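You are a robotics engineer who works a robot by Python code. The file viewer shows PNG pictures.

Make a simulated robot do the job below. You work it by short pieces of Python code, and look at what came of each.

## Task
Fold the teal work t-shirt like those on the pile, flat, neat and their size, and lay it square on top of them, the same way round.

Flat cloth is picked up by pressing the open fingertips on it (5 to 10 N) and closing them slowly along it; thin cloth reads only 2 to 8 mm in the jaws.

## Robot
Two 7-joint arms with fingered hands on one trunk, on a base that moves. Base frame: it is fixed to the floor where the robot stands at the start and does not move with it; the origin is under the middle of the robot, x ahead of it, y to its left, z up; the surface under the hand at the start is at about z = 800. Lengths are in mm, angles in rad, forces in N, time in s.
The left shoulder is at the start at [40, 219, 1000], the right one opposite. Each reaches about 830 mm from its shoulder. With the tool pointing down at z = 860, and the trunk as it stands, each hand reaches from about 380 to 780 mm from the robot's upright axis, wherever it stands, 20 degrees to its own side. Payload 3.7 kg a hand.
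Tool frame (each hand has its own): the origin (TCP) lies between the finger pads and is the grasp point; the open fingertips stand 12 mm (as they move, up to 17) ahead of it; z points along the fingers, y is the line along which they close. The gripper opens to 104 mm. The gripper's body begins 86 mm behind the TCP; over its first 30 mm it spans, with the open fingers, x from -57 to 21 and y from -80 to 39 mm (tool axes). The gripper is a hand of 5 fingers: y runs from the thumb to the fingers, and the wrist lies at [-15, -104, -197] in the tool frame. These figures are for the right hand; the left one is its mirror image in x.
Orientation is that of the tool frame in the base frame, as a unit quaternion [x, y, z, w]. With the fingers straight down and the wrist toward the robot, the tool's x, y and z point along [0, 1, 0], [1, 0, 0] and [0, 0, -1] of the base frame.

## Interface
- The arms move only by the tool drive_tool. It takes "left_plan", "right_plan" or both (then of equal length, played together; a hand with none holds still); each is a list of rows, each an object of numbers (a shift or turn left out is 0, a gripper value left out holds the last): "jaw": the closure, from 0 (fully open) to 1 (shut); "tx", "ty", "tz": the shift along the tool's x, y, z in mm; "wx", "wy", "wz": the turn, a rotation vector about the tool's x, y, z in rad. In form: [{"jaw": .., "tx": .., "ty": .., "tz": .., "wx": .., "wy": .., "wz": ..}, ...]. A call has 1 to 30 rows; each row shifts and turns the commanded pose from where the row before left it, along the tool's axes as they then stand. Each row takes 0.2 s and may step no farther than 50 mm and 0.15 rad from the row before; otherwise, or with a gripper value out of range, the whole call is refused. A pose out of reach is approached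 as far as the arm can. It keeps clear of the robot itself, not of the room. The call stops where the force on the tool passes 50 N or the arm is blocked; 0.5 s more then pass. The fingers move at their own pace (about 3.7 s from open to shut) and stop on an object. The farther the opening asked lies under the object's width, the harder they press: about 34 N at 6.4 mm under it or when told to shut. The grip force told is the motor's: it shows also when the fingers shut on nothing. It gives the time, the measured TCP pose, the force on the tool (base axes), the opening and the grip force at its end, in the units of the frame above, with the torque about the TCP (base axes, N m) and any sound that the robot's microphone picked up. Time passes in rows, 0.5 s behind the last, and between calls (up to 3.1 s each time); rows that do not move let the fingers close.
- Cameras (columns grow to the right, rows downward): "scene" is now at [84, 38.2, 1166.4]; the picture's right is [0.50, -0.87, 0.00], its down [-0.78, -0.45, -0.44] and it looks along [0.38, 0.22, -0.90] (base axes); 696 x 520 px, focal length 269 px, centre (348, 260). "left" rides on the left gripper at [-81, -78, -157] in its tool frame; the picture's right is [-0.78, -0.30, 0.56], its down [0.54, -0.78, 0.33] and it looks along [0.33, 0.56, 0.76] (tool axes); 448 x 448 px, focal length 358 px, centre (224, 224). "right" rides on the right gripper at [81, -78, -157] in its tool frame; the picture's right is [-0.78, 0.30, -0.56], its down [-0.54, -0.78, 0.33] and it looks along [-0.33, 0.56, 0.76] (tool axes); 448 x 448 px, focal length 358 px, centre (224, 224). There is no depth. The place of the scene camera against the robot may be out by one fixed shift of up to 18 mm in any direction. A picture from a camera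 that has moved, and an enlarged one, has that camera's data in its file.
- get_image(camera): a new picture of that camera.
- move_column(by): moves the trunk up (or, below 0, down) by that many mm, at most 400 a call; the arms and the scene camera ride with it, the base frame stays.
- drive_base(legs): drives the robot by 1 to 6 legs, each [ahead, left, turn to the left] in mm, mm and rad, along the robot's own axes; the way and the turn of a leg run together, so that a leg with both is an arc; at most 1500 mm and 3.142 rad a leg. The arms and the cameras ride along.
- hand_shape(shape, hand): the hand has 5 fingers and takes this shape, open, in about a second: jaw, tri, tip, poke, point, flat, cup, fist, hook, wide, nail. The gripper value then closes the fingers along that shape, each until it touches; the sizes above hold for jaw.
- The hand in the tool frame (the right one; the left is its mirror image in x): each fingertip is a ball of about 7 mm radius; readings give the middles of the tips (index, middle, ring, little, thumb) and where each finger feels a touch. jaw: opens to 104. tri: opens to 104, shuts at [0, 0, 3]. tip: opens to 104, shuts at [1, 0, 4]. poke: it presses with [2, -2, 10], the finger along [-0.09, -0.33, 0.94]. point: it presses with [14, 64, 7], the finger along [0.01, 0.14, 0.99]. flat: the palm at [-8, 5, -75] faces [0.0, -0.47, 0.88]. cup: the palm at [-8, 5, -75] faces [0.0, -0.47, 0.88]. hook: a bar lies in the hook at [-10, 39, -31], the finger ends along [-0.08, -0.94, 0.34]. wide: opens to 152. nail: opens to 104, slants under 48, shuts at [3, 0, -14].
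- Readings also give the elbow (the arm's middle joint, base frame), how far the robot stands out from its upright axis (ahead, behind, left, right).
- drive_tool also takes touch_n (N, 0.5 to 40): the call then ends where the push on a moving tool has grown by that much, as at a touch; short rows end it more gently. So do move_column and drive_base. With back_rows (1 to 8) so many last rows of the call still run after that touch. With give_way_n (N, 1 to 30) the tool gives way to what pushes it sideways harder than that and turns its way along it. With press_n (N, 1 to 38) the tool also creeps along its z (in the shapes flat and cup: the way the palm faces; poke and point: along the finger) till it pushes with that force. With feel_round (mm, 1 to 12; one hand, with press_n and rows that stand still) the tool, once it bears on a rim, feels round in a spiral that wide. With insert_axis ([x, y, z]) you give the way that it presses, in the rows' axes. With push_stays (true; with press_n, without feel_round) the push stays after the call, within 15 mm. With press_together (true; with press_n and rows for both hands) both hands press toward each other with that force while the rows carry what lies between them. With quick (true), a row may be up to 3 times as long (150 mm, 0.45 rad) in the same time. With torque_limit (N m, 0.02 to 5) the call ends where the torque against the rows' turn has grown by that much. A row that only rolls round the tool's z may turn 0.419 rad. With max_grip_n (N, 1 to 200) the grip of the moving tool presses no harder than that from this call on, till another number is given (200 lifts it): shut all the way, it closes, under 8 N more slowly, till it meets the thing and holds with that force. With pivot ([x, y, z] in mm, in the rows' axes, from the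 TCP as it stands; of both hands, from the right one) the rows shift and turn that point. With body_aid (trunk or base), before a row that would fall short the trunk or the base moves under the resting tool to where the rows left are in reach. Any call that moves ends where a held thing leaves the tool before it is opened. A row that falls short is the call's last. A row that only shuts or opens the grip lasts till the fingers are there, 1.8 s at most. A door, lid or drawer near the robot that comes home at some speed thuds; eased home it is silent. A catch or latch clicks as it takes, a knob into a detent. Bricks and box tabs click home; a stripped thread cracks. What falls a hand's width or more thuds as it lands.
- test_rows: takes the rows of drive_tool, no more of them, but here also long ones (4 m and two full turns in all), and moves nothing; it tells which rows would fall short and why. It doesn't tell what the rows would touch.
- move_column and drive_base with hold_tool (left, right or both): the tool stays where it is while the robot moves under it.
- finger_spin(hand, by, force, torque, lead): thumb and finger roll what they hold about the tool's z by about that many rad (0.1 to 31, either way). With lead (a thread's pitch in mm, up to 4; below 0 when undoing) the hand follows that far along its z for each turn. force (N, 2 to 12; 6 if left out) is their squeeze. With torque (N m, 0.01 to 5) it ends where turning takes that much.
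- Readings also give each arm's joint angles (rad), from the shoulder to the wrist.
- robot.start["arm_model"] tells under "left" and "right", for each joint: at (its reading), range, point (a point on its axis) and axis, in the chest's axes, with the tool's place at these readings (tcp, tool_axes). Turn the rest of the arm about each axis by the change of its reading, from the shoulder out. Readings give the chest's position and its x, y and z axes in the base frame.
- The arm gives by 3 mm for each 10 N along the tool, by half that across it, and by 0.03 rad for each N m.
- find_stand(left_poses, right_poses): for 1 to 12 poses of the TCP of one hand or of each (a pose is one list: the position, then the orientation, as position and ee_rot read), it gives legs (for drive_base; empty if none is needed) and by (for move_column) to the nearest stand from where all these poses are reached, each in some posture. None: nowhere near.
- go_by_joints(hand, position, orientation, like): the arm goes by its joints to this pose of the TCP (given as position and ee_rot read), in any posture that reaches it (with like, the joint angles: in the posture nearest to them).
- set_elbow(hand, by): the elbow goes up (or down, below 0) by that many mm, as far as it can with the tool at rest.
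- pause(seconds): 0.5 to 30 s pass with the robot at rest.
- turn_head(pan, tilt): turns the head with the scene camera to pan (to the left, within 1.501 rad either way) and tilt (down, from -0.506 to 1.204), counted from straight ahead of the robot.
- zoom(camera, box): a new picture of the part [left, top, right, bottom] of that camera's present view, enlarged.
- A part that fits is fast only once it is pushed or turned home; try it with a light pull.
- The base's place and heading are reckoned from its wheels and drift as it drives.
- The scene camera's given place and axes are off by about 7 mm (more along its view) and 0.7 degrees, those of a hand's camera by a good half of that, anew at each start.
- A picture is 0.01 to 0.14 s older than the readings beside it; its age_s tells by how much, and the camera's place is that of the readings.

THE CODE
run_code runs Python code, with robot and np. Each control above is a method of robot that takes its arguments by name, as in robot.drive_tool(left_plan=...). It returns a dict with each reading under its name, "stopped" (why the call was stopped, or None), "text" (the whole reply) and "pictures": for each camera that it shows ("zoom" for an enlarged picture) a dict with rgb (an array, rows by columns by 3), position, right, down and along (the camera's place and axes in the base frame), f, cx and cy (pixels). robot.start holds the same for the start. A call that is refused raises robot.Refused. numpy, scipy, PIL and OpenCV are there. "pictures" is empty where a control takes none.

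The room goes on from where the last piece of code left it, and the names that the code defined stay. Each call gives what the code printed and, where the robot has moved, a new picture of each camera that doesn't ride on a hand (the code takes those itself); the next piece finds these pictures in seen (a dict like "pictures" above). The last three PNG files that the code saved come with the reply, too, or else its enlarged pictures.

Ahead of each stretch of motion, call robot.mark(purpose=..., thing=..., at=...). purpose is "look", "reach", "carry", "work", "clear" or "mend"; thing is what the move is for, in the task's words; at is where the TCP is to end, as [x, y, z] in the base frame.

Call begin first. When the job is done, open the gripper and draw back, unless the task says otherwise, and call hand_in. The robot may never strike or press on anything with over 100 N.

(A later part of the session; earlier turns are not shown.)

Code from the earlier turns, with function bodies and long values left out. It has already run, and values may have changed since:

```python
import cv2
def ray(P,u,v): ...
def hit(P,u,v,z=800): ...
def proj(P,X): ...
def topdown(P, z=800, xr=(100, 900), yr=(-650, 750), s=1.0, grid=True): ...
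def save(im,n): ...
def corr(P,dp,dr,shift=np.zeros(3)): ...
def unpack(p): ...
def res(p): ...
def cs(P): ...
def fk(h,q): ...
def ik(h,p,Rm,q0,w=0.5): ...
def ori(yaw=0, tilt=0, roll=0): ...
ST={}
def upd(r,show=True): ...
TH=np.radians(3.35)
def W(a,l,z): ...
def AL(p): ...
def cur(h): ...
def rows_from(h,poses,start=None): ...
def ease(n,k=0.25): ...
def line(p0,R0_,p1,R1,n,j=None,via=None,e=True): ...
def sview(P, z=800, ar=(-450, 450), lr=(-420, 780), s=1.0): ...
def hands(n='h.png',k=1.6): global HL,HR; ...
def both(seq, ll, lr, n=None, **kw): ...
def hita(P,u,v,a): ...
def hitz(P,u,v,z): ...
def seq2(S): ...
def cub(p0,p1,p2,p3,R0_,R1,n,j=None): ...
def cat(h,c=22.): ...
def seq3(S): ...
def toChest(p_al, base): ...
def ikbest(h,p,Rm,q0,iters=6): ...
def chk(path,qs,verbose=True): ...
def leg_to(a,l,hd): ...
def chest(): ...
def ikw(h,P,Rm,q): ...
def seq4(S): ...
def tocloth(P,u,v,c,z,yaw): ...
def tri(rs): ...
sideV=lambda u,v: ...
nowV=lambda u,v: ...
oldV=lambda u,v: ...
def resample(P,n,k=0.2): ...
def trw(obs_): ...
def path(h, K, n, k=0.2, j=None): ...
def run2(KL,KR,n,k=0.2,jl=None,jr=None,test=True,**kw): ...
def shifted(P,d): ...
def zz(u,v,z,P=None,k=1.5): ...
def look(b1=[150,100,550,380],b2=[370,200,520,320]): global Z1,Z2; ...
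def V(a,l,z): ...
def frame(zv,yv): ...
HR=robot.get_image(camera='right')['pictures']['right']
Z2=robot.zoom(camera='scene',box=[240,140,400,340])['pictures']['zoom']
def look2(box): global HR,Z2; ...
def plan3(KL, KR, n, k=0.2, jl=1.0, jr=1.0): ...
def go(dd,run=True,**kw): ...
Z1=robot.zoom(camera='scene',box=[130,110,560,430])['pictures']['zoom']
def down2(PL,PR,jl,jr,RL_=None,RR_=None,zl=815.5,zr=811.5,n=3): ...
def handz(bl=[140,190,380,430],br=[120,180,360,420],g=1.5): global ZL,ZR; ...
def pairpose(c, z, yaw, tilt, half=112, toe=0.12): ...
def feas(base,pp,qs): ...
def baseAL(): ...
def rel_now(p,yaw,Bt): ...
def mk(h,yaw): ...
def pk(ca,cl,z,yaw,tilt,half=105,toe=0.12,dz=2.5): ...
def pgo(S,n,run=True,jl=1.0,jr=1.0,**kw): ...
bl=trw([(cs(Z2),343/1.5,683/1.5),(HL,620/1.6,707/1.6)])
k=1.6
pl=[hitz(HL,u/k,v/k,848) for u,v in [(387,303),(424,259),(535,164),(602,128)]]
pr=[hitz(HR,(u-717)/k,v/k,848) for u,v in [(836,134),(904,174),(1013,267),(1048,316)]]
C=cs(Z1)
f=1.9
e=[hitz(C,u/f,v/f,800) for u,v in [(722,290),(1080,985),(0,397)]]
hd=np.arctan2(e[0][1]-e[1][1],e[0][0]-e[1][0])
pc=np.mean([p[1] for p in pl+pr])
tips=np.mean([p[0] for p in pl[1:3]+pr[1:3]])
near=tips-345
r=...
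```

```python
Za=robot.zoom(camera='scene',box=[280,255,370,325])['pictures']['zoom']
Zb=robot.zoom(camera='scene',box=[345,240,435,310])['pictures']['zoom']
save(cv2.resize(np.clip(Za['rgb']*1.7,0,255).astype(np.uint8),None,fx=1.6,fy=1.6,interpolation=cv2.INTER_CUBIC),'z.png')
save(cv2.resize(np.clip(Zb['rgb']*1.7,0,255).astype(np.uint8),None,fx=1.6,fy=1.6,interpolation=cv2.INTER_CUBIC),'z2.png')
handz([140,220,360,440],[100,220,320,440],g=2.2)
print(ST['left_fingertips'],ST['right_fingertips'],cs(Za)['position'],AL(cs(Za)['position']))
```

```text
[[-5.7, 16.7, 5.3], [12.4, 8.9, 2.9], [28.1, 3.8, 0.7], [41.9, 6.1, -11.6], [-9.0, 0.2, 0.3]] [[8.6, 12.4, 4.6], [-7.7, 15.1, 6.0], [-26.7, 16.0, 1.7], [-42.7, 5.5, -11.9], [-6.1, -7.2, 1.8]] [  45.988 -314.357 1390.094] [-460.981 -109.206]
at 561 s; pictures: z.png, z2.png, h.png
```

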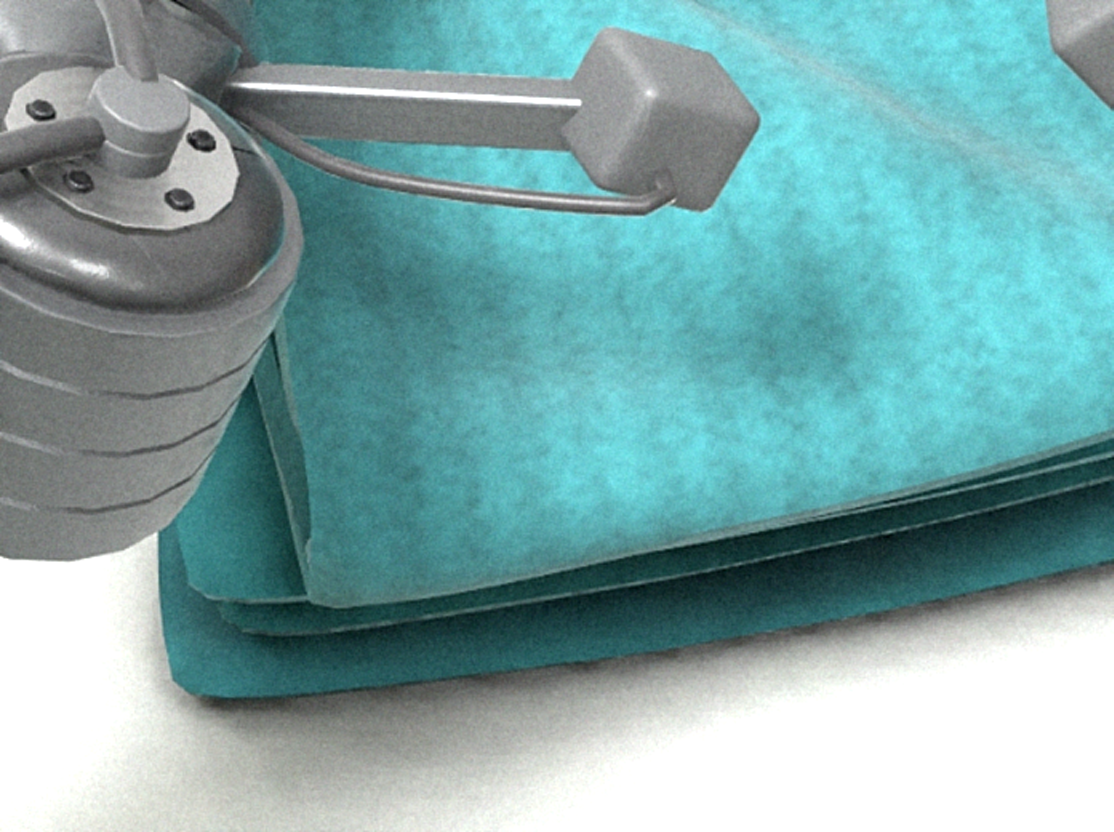

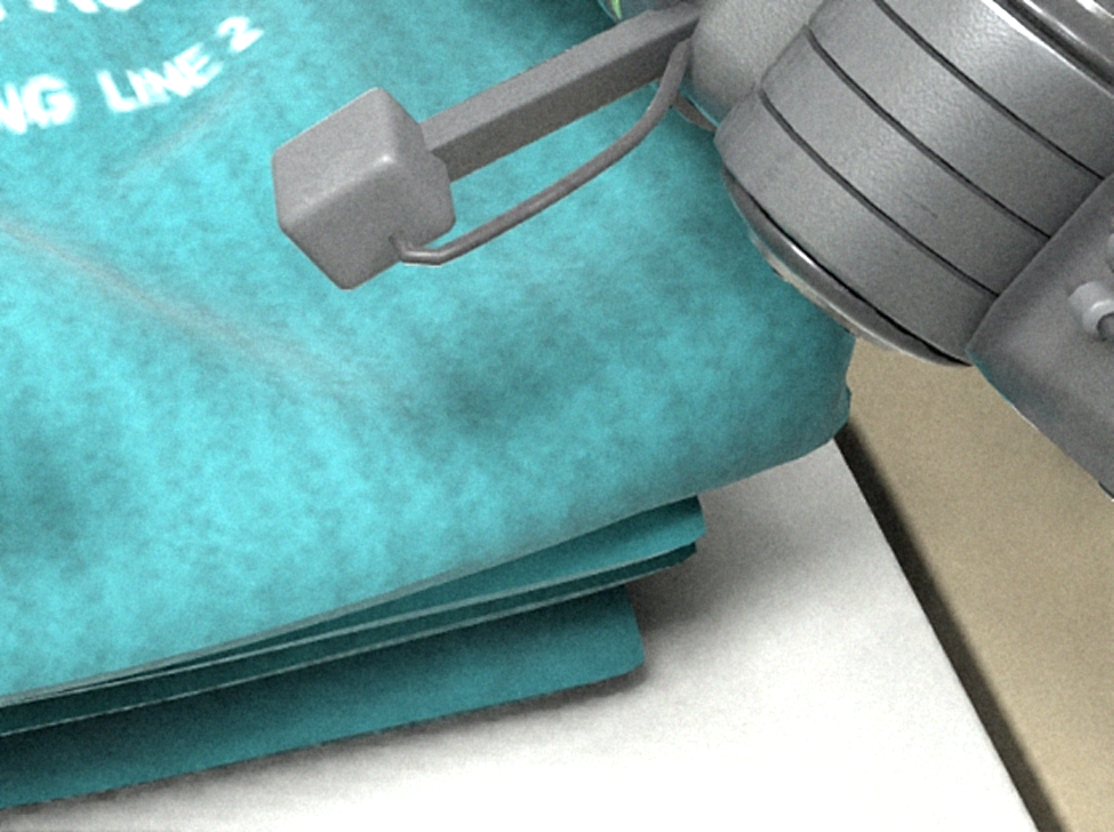

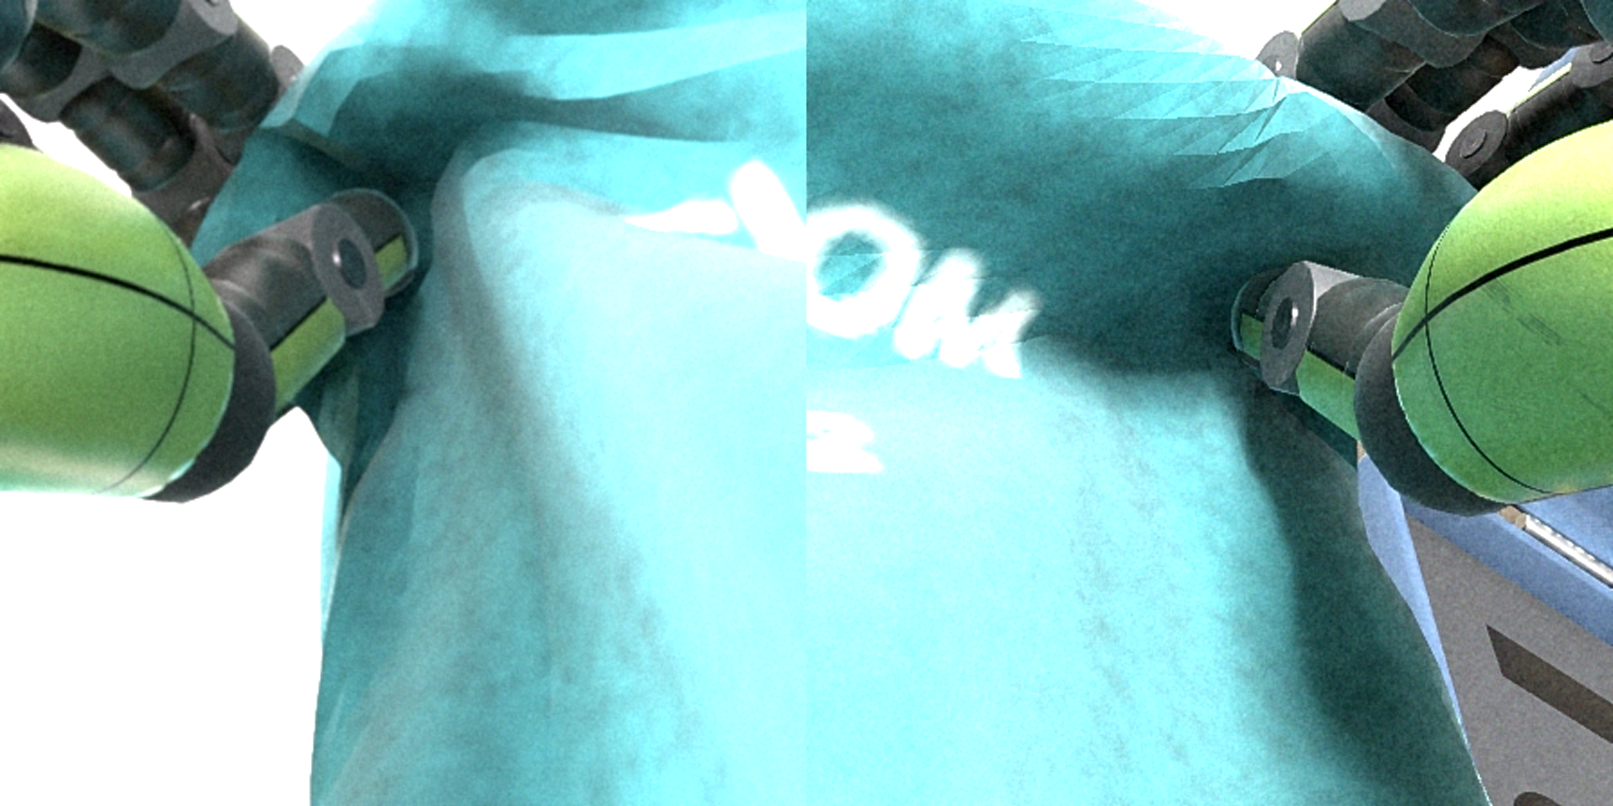

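```python
robot.mark(purpose='clear',thing='folded teal t-shirt',at=list(W(120,-221,950)))
at_,zt=88,874.5
ws=np.r_[8,8,8,8,np.linspace(12,78,13)]
ts=np.r_[0.75,0.74,0.72,0.70,np.interp(ws[4:],[8,14,22,32,44,56,68,78],[0.7,0.6,0.45,0.3,0.16,0.07,0.02,0.0])]
S=[];J=[]
for i,(w,t) in enumerate(zip(ws,ts)):
    a=at_+(w/2+7)*np.cos(t)-3*np.sin(t); z=zt+(w/2+7)*np.sin(t)+3*np.cos(t)
    if i<4:
        s=[0.15,0.45,0.8,1.0][i]; a=77+(a-77)*s; z=905+(z-905)*s
    S.append((a,-221+2*min(1,i/4),z,-0.02-0.025*min(1,i/4),t)); J.append(1.0 if i<4 else 1-w/104)
a,l,z,yw,t=S[-1]
for dz,tt in ((4,0),(12,0.02),(26,0.06),(44,0.12),(60,0.18),(70,0.22),(73,0.24)):
    S.append((a-dz*0.15,l,z+dz,yw,tt)); J.append(0.25)
K=[pk(*s) for s in S]
Ls=[(W(*k[0][:3]),ori(TH+k[0][3],k[0][4]),j) for k,j in zip(K,J)]; Rs=[(W(*k[1][:3]),ori(TH+k[1][3],k[1][4]),j) for k,j in zip(K,J)]
r=go(dict(left_plan=rows_from('left',Ls),right_plan=rows_from('right',Rs)))
if r:
    look([200,130,520,370],[270,170,450,340])
    save(sview(cs(Z1),z=865,ar=(-200,290),lr=(-420,20),s=2.0),'z2.png')
```

```text
t 565.9 stopped None base [-66.2, -294.3, 0.043] chest z 1195.5
  left [629.3, -284.3, 952.4] yaw/roll/tilt [-0.102  0.002  0.252] F [-0.8, 0.5, 0.8] w 78.6 g 0.1 q [1.51, 0.108, -1.745, 1.038, 0.78, -0.852, 1.182]
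  right [637.0, -495.0, 947.5] yaw/roll/tilt [0.129 0.005 0.239] F [-0.8, 0.3, -0.4] w 77.1 g 0.0 q [1.044, 0.593, -0.894, 1.292, 0.663, -0.956, 0.497]
  extra {"left joints allow a turn about the tool's z of": [0.524, -0.873], "right joints allow a turn about the tool's z of": [1.745, -1.222]}
at 566 s; pictures: scene, h.png, z.png, z2.png
```

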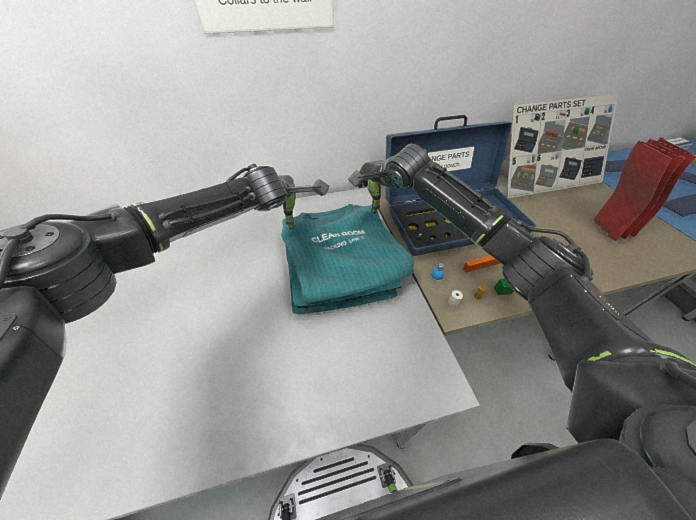

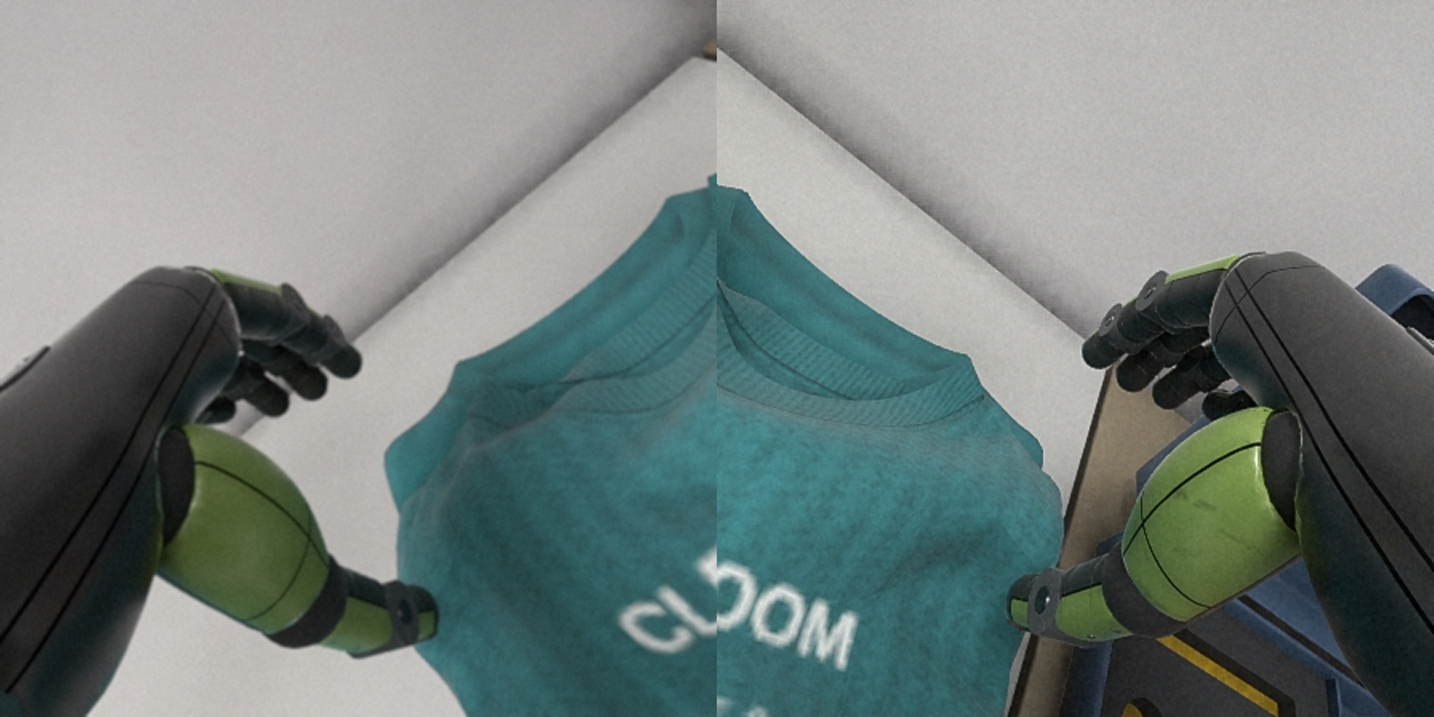

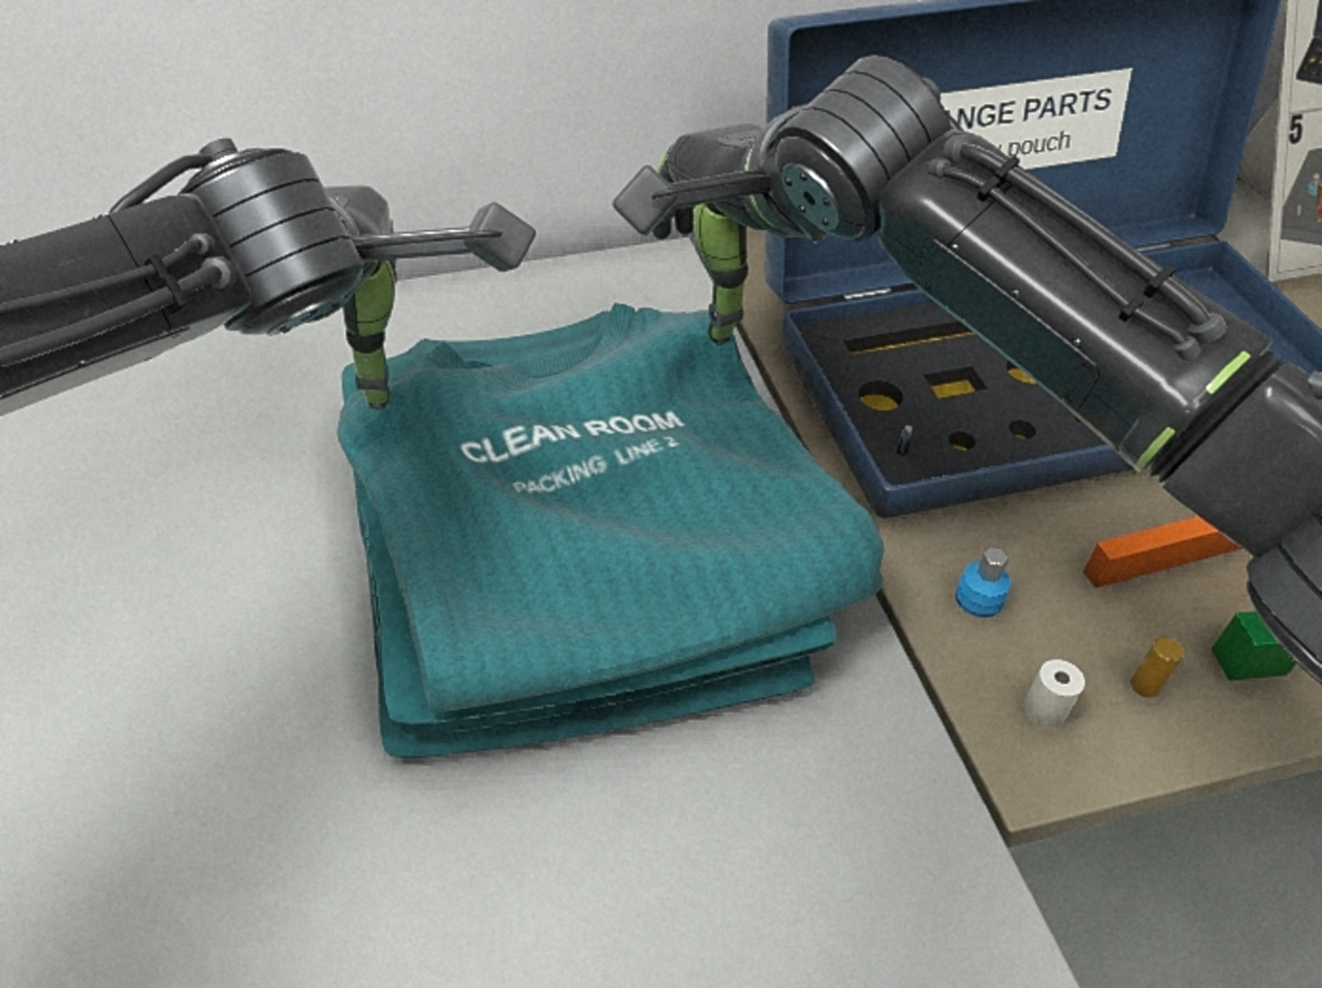

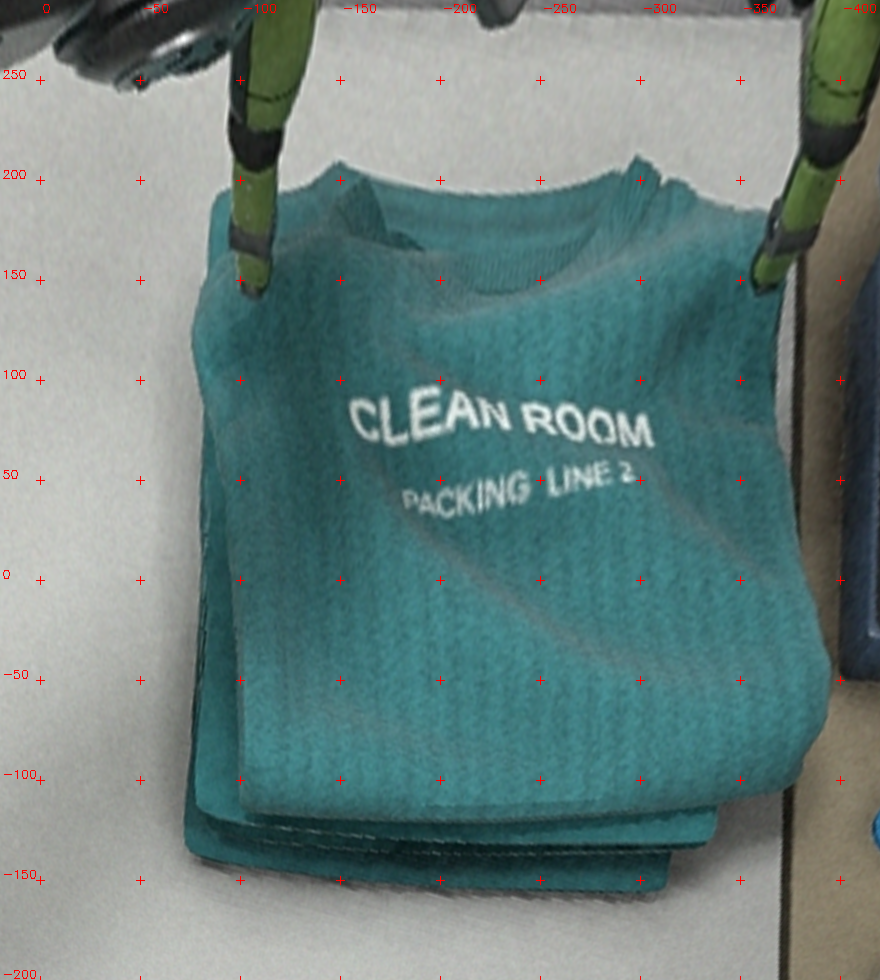

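```python
Za=robot.zoom(camera='scene',box=[270,190,430,320])['pictures']['zoom']
save(cv2.resize(np.clip(Za['rgb']*1.5,0,255).astype(np.uint8),None,fx=1.9,fy=1.9,interpolation=cv2.INTER_CUBIC),'z.png')
ZL=robot.zoom(camera='left',box=[218,110,448,448])['pictures']['zoom']; ZR=robot.zoom(camera='right',box=[0,110,230,448])['pictures']['zoom']
save(cv2.resize(np.clip(np.hstack([ZL['rgb'],ZR['rgb']]).astype(float)*1.8,0,255).astype(np.uint8),None,fx=1.8,fy=1.8,interpolation=cv2.INTER_CUBIC),'h.png')
C=cs(Z1); f=1.9;k=1.6
print('C left',trw([(C,463/f,452/f),(HL,622/k,622/k)]))
print('M right',trw([(C,682/f,428/f),(HR,(845-717)/k,668/k)]))
print('pile tip L',trw([(C,428/f,339/f),(HL,459/k,362/k)]),trw([(HL,459/k,362/k),(HR,(746-717)/k,190/k)]))
print('my tip R',trw([(C,620/f,303/f),(HR,(968-717)/k,355/k)]))
```

```text
C left (array([  64., -149.,  886.]), [4, 4])
M right (array([  58., -303.,  872.]), [1, 1])
pile tip L (array([ 225., -150.,  856.]), [4, 4]) (array([ 266., -142.,  818.]), [2, 2])
my tip R (array([ 188., -291.,  887.]), [5, 5])
at 566 s; pictures: z.png, h.png
```

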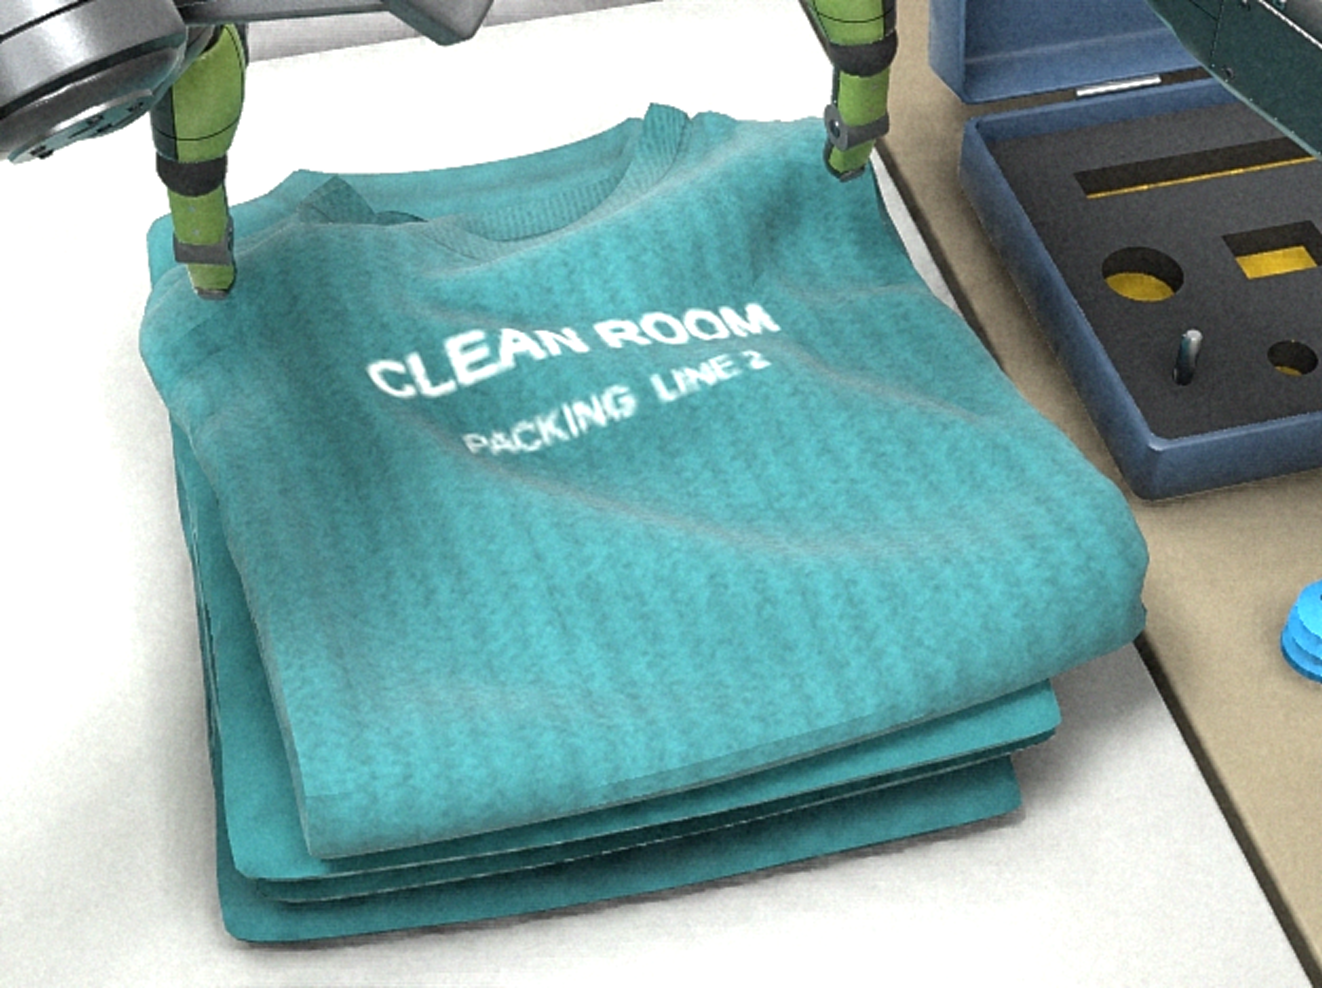

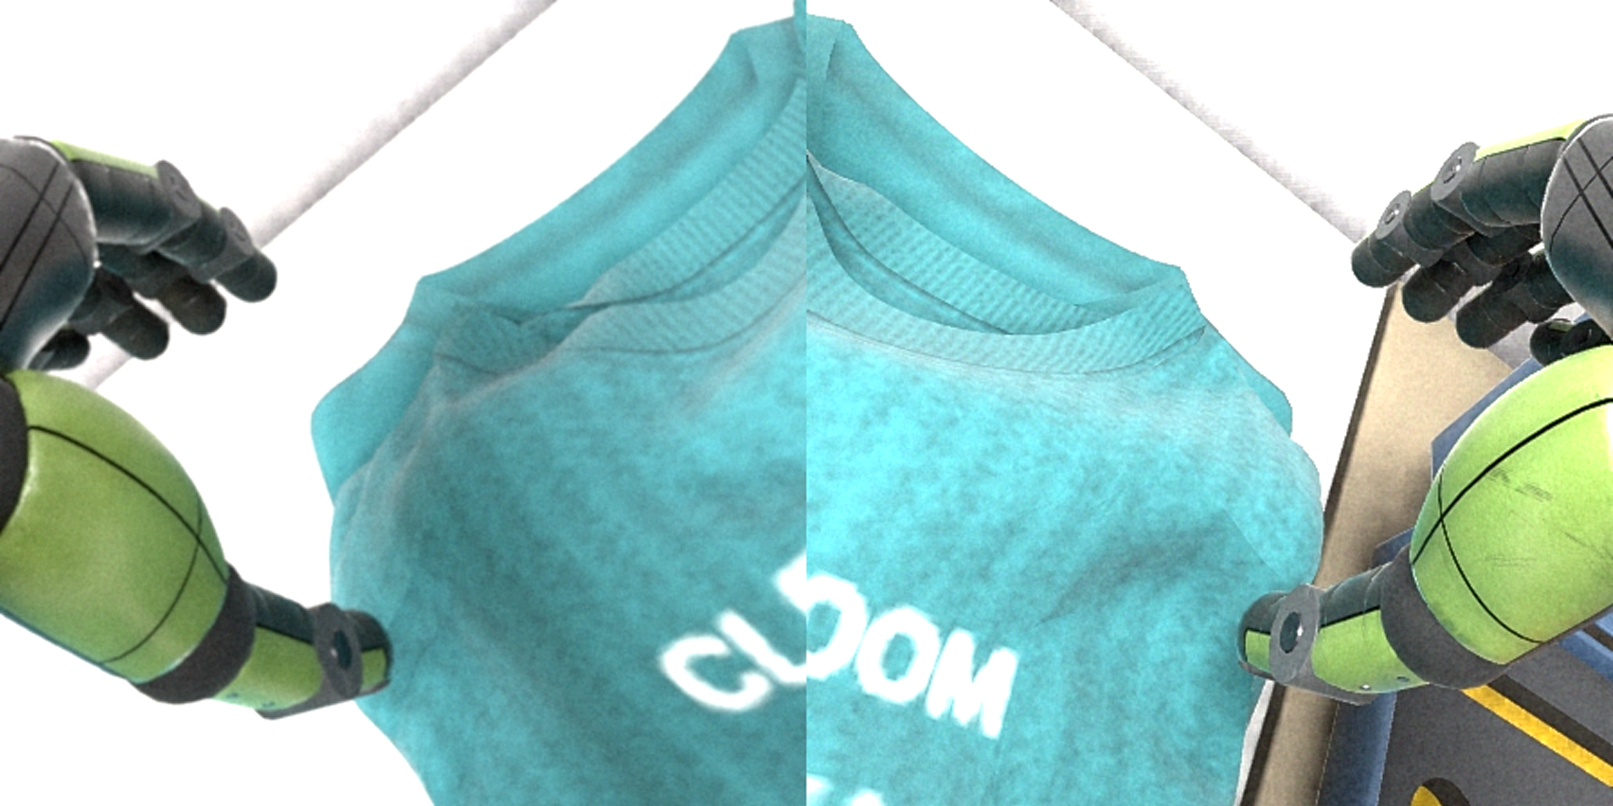

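```python
robot.mark(purpose='look',thing='edges of the folded teal t-shirt',at=list(W(70,40,860)))
KL=[(110,-50,950,-0.45,0.35,0),(75,30,905,-0.9,0.48,0),(70,45,862,-1.15,0.55,0)]
p,R=cur('right'); a,l=AL(p)
KR=[(a-15,l-15,965,0.2,0.26,0),(a-35,l-50,975,0.45,0.28,0),(a-50,l-85,970,0.7,0.3,0)]
r=go(plan3(KL,KR,14,jl=0.6,jr=0.6))
if r:
    hands(k=2.0)
    Za=robot.zoom(camera='scene',box=[270,190,430,320])['pictures']['zoom']
    save(cv2.resize(np.clip(Za['rgb']*1.5,0,255).astype(np.uint8),None,fx=1.9,fy=1.9,interpolation=cv2.INTER_CUBIC),'z.png')
```

```text
t 569.2 stopped None base [-66.2, -294.3, 0.043] chest z 1195.4
  left [566.3, -129.1, 862.0] yaw/roll/tilt [-1.093 -0.003  0.55 ] F [-0.8, -0.1, 0.5] w 41.1 g 0.0 q [1.424, 0.463, -2.285, 0.782, 0.553, 0.848, 1.058]
  right [592.7, -583.2, 970.0] yaw/roll/tilt [0.764 0.002 0.302] F [-0.5, 0.0, 0.1] w 40.2 g 0.1 q [1.016, 0.805, -0.714, 1.087, 1.653, -1.011, -0.784]
  extra {"left joints allow a turn about the tool's z of": [0.175, -3.316], "right joints allow a turn about the tool's z of": [2.793, -0.524]}
at 569 s; pictures: scene, h.png, z.png
```

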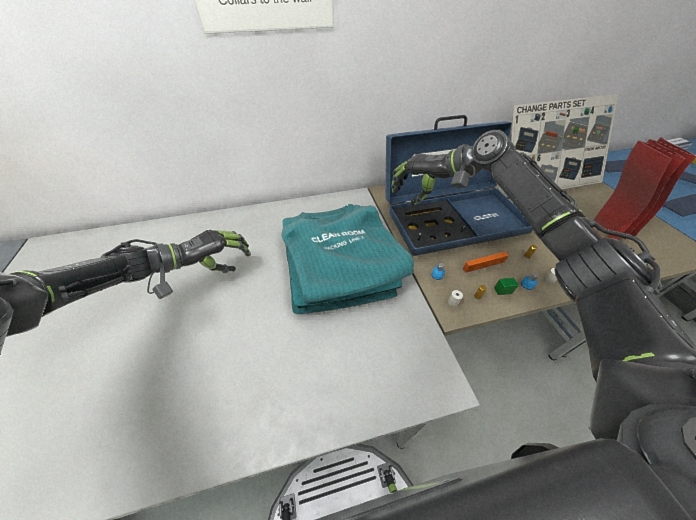

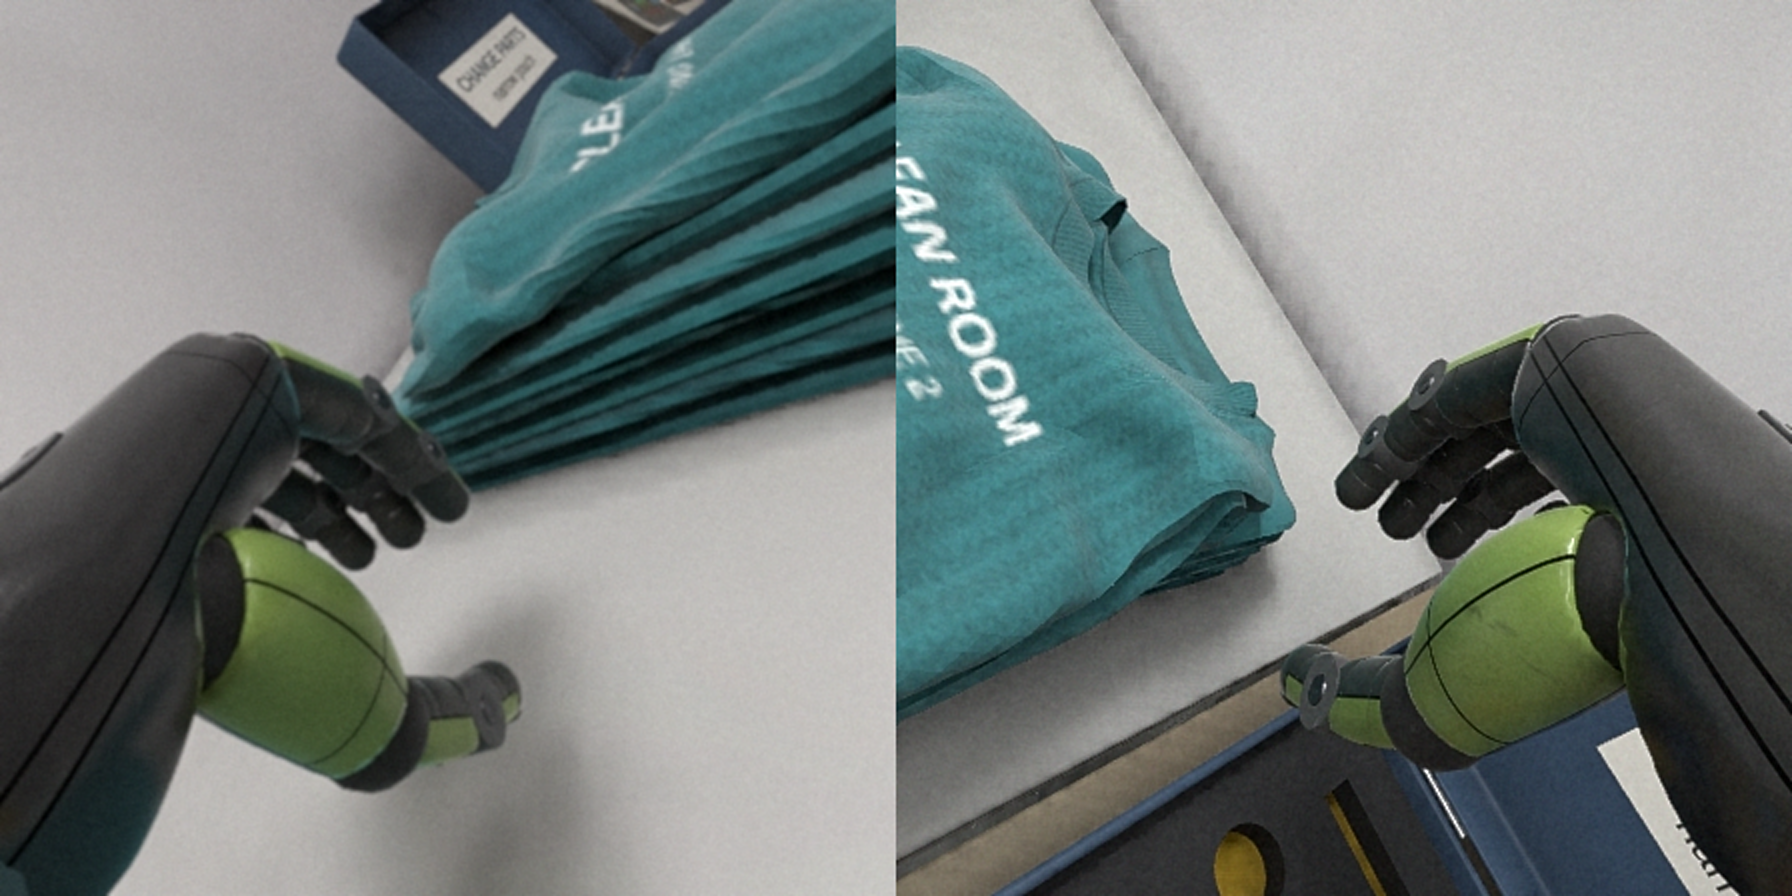

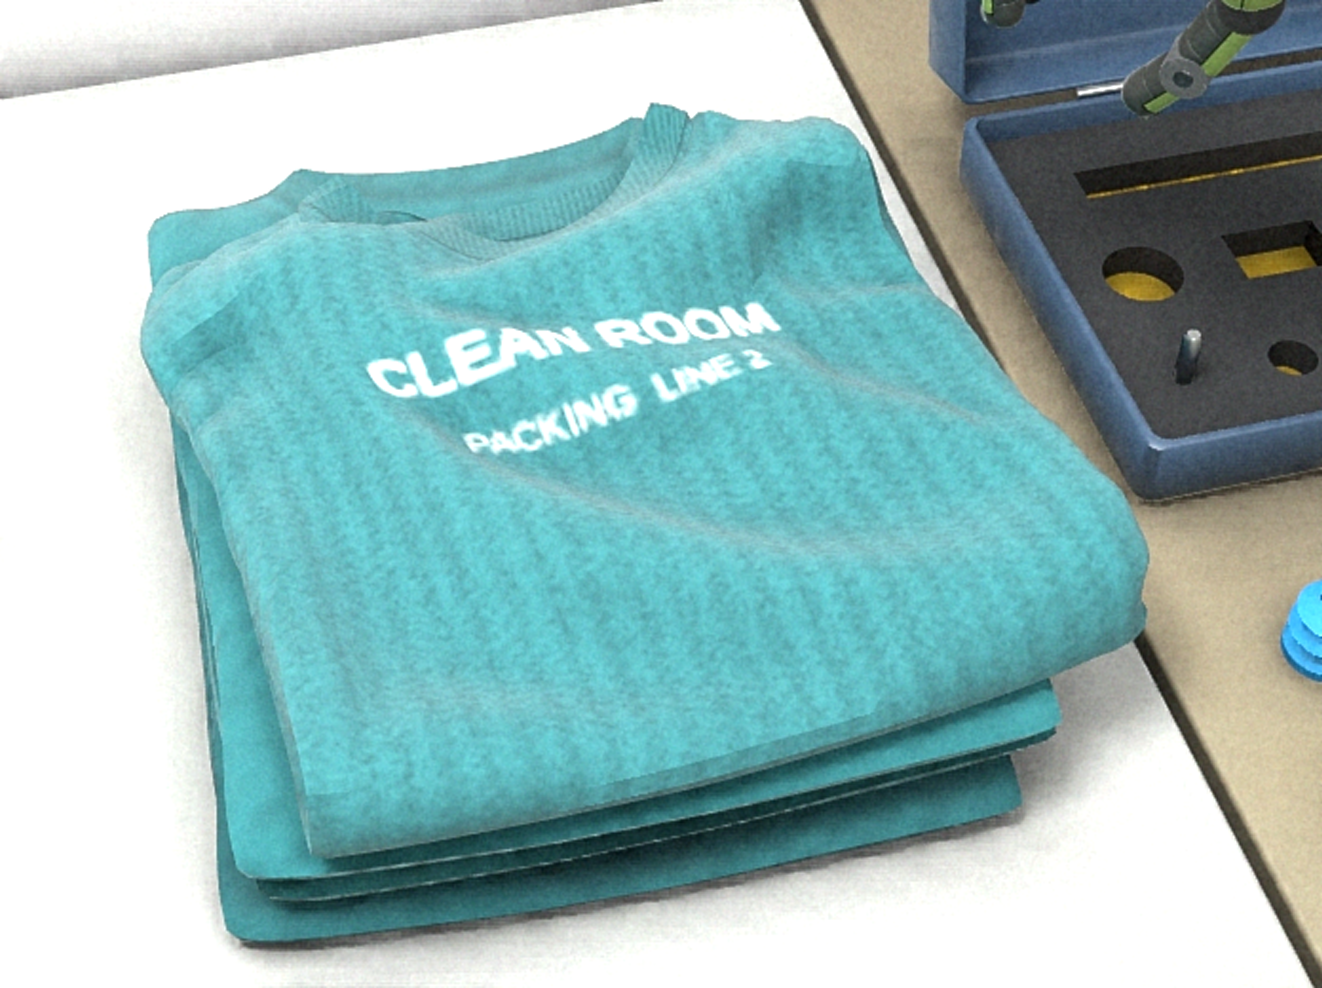

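```python
def level(P,target,f=900,size=(1300,700),g=2.0):
    # re-project a picture to a level virtual camera that looks at target
    c=P['position']; d=W(*target)-c; d/=np.linalg.norm(d); rt=np.cross(d,[0,0,1]); rt/=np.linalg.norm(rt); dn=np.cross(d,rt)
    U_,V_=np.meshgrid(np.arange(size[0])-size[0]/2,np.arange(size[1])-size[1]/2)
    pts=c+300*(d+U_[...,None]/f*rt+V_[...,None]/f*dn)
    u,v=proj(P,pts)
    im=cv2.remap(P['rgb'],(u-0.5).astype(np.float32),(v-0.5).astype(np.float32),cv2.INTER_CUBIC)
    im=(255*np.clip(im/255*g,0,1)**0.8).astype(np.uint8)
    return im,dict(position=c,along=d,right=rt,down=dn,f=f,cx=size[0]/2,cy=size[1]/2,rgb=im)
ZL=robot.zoom(camera='left',box=[185,0,448,263])['pictures']['zoom']; ZR=robot.zoom(camera='right',box=[0,130,240,370])['pictures']['zoom']
im,VL=level(ZL,(80,-110,860),f=1300,g=1.7); save(im,'z.png')
im,VR=level(ZR,(130,-330,865),f=1300,g=1.7); save(im,'z2.png')
print(AL(ZL['position']),ZL['position'][2],AL(ZR['position']),ZR['position'][2])
```

```text
[-65.441 148.378] 955.9 [ -76.31  -425.768] 1097.7
at 569 s; pictures: z.png, z2.png
```

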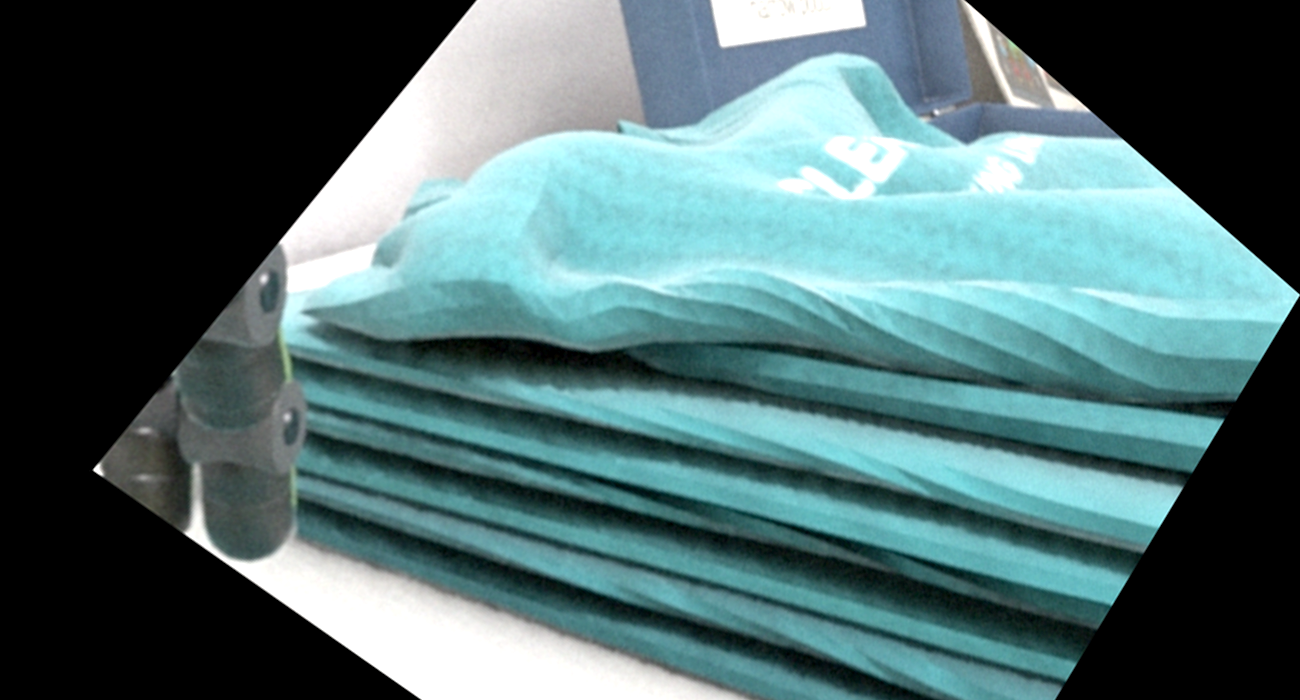

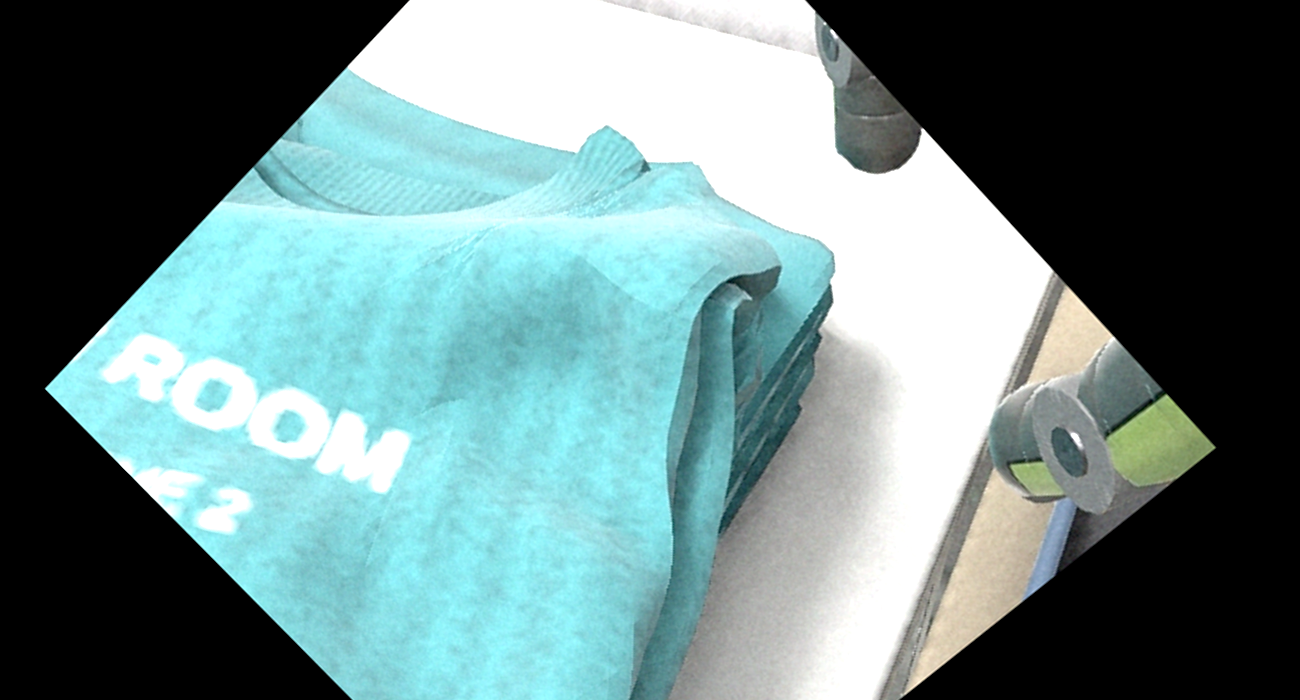

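```python
C=cs(Z1); f=1.9
for nm,u,v,z in [('blue peg',983,600,805),('white cyl',1050,712,805),('case corner',885,512,800),('nb table corner',1008,838,800),('pile NR',835,640,846),('pile NL',388,720,846),('my NR',882,590,865),('my NL',432,712,858)]:
    print(nm,hitz(C,u/f,v/f,z))
qs={'left':np.array(ST['left_joint angles']),'right':np.array(ST['right_joint angles'])}
q={'left':np.array([0.6,0.3,-1.5,1.9,-0.6,-0.9,2.0]),'right':np.array([0.0,0.9,-0.9,2.0,-0.8,-0.8,1.5])}
for base in [(-572,-83,-0.015),(-620,-100,-0.015)]:
    qq=dict(q)
    for c,z,t in [((-175,-245),878,1.05),((-100,-245),865,1.05),((-135,-270),865,1.05),((0,-220),1010,0.9),((170,-220),1190,0.8),((200,-220),1190,0.9),((-100,-213),872,1.0)]:
        o=feas((*base,1195),pairpose(c,z,-0.03,t,115,0.06),qq); qq={h:o[h][0] for h in o}
        print(base[0],c,z,t,[(h[0],round(o[h][1]),round(o[h][2],2),(fk(h,o[h][0])[2][3]+[base[0],base[1],1195]).round()) for h in o])
```

```text
blue peg [ -88. -468.  805.]
white cyl [-178. -466.  805.]
case corner [   6. -442.  800.]
nb table corner [-244. -402.  800.]
pile NR [-118. -343.  846.]
pile NL [-101.  -76.  846.]
my NR [-103. -377.  865.]
my NL [-110. -101.  858.]
-572 (-175, -245) 878 1.05 [('l', 0, np.float64(0.59), array([-490.,  177.,  884.])), ('r', 0, np.float64(0.43), array([-549., -576., 1033.]))]
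-572 (-100, -245) 865 1.05 [('l', 0, np.float64(0.57), array([-438.,  169.,  894.])), ('r', 0, np.float64(0.62), array([-529., -544.,  988.]))]
-572 (-135, -270) 865 1.05 [('l', 0, np.float64(0.51), array([-454.,  151.,  888.])), ('r', 0, np.float64(0.57), array([-547., -567., 1018.]))]
-572 (0, -220) 1010 0.9 [('l', 0, np.float64(0.6), array([-329.,  181.,  956.])), ('r', 0, np.float64(0.45), array([-420., -558., 1041.]))]
-572 (170, -220) 1190 0.8 [('l', 0, np.float64(0.52), array([-215.,  153., 1177.])), ('r', 0, np.float64(1.05), array([-275., -482., 1139.]))]
-572 (200, -220) 1190 0.9 [('l', 0, np.float64(0.49), array([-215.,  142., 1189.])), ('r', 0, np.float64(0.98), array([-265., -463., 1129.]))]
-572 (-100, -213) 872 1.0 [('l', 0, np.float64(0.69), array([-426.,  206.,  905.])), ('r', 0, np.float64(0.54), array([-490., -552., 1002.]))]
-620 (-175, -245) 878 1.05 [('l', 0, np.float64(0.64), array([-502.,  174.,  893.])), ('r', 0, np.float64(0.51), array([-585., -568.,  996.]))]
-620 (-100, -245) 865 1.05 [('l', 0, np.float64(0.59), array([-455.,  160.,  907.])), ('r', 0, np.float64(0.73), array([-556., -527.,  955.]))]
-620 (-135, -270) 865 1.05 [('l', 0, np.float64(0.55), array([-469.,  145.,  899.])), ('r', 0, np.float64(0.66), array([-585., -549.,  975.]))]
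-620 (0, -220) 1010 0.9 [('l', 0, np.float64(0.65), array([-352.,  179.,  983.])), ('r', 0, np.float64(0.62), array([-432., -544., 1024.]))]
-620 (170, -220) 1190 0.8 [('l', 0, np.float64(0.45), array([-262.,  115., 1199.])), ('r', 0, np.float64(0.89), array([-295., -454., 1152.]))]
-620 (200, -220) 1190 0.9 [('l', 0, np.float64(0.36), array([-264.,   84., 1205.])), ('r', 0, np.float64(0.81), array([-286., -430., 1149.]))]
-620 (-100, -213) 872 1.0 [('l', 0, np.float64(0.72), array([-438.,  200.,  924.])), ('r', 0, np.float64(0.66), array([-515., -542.,  977.]))]
at 569 s; pictures: none, as the robot has not moved
```

```python
import inspect
print(baseAL())
look([200,130,520,370],[270,190,430,320])
```

```text
[-571.805  -82.628   -0.015]
at 569 s; pictures: h.png, z.png, z2.png
```

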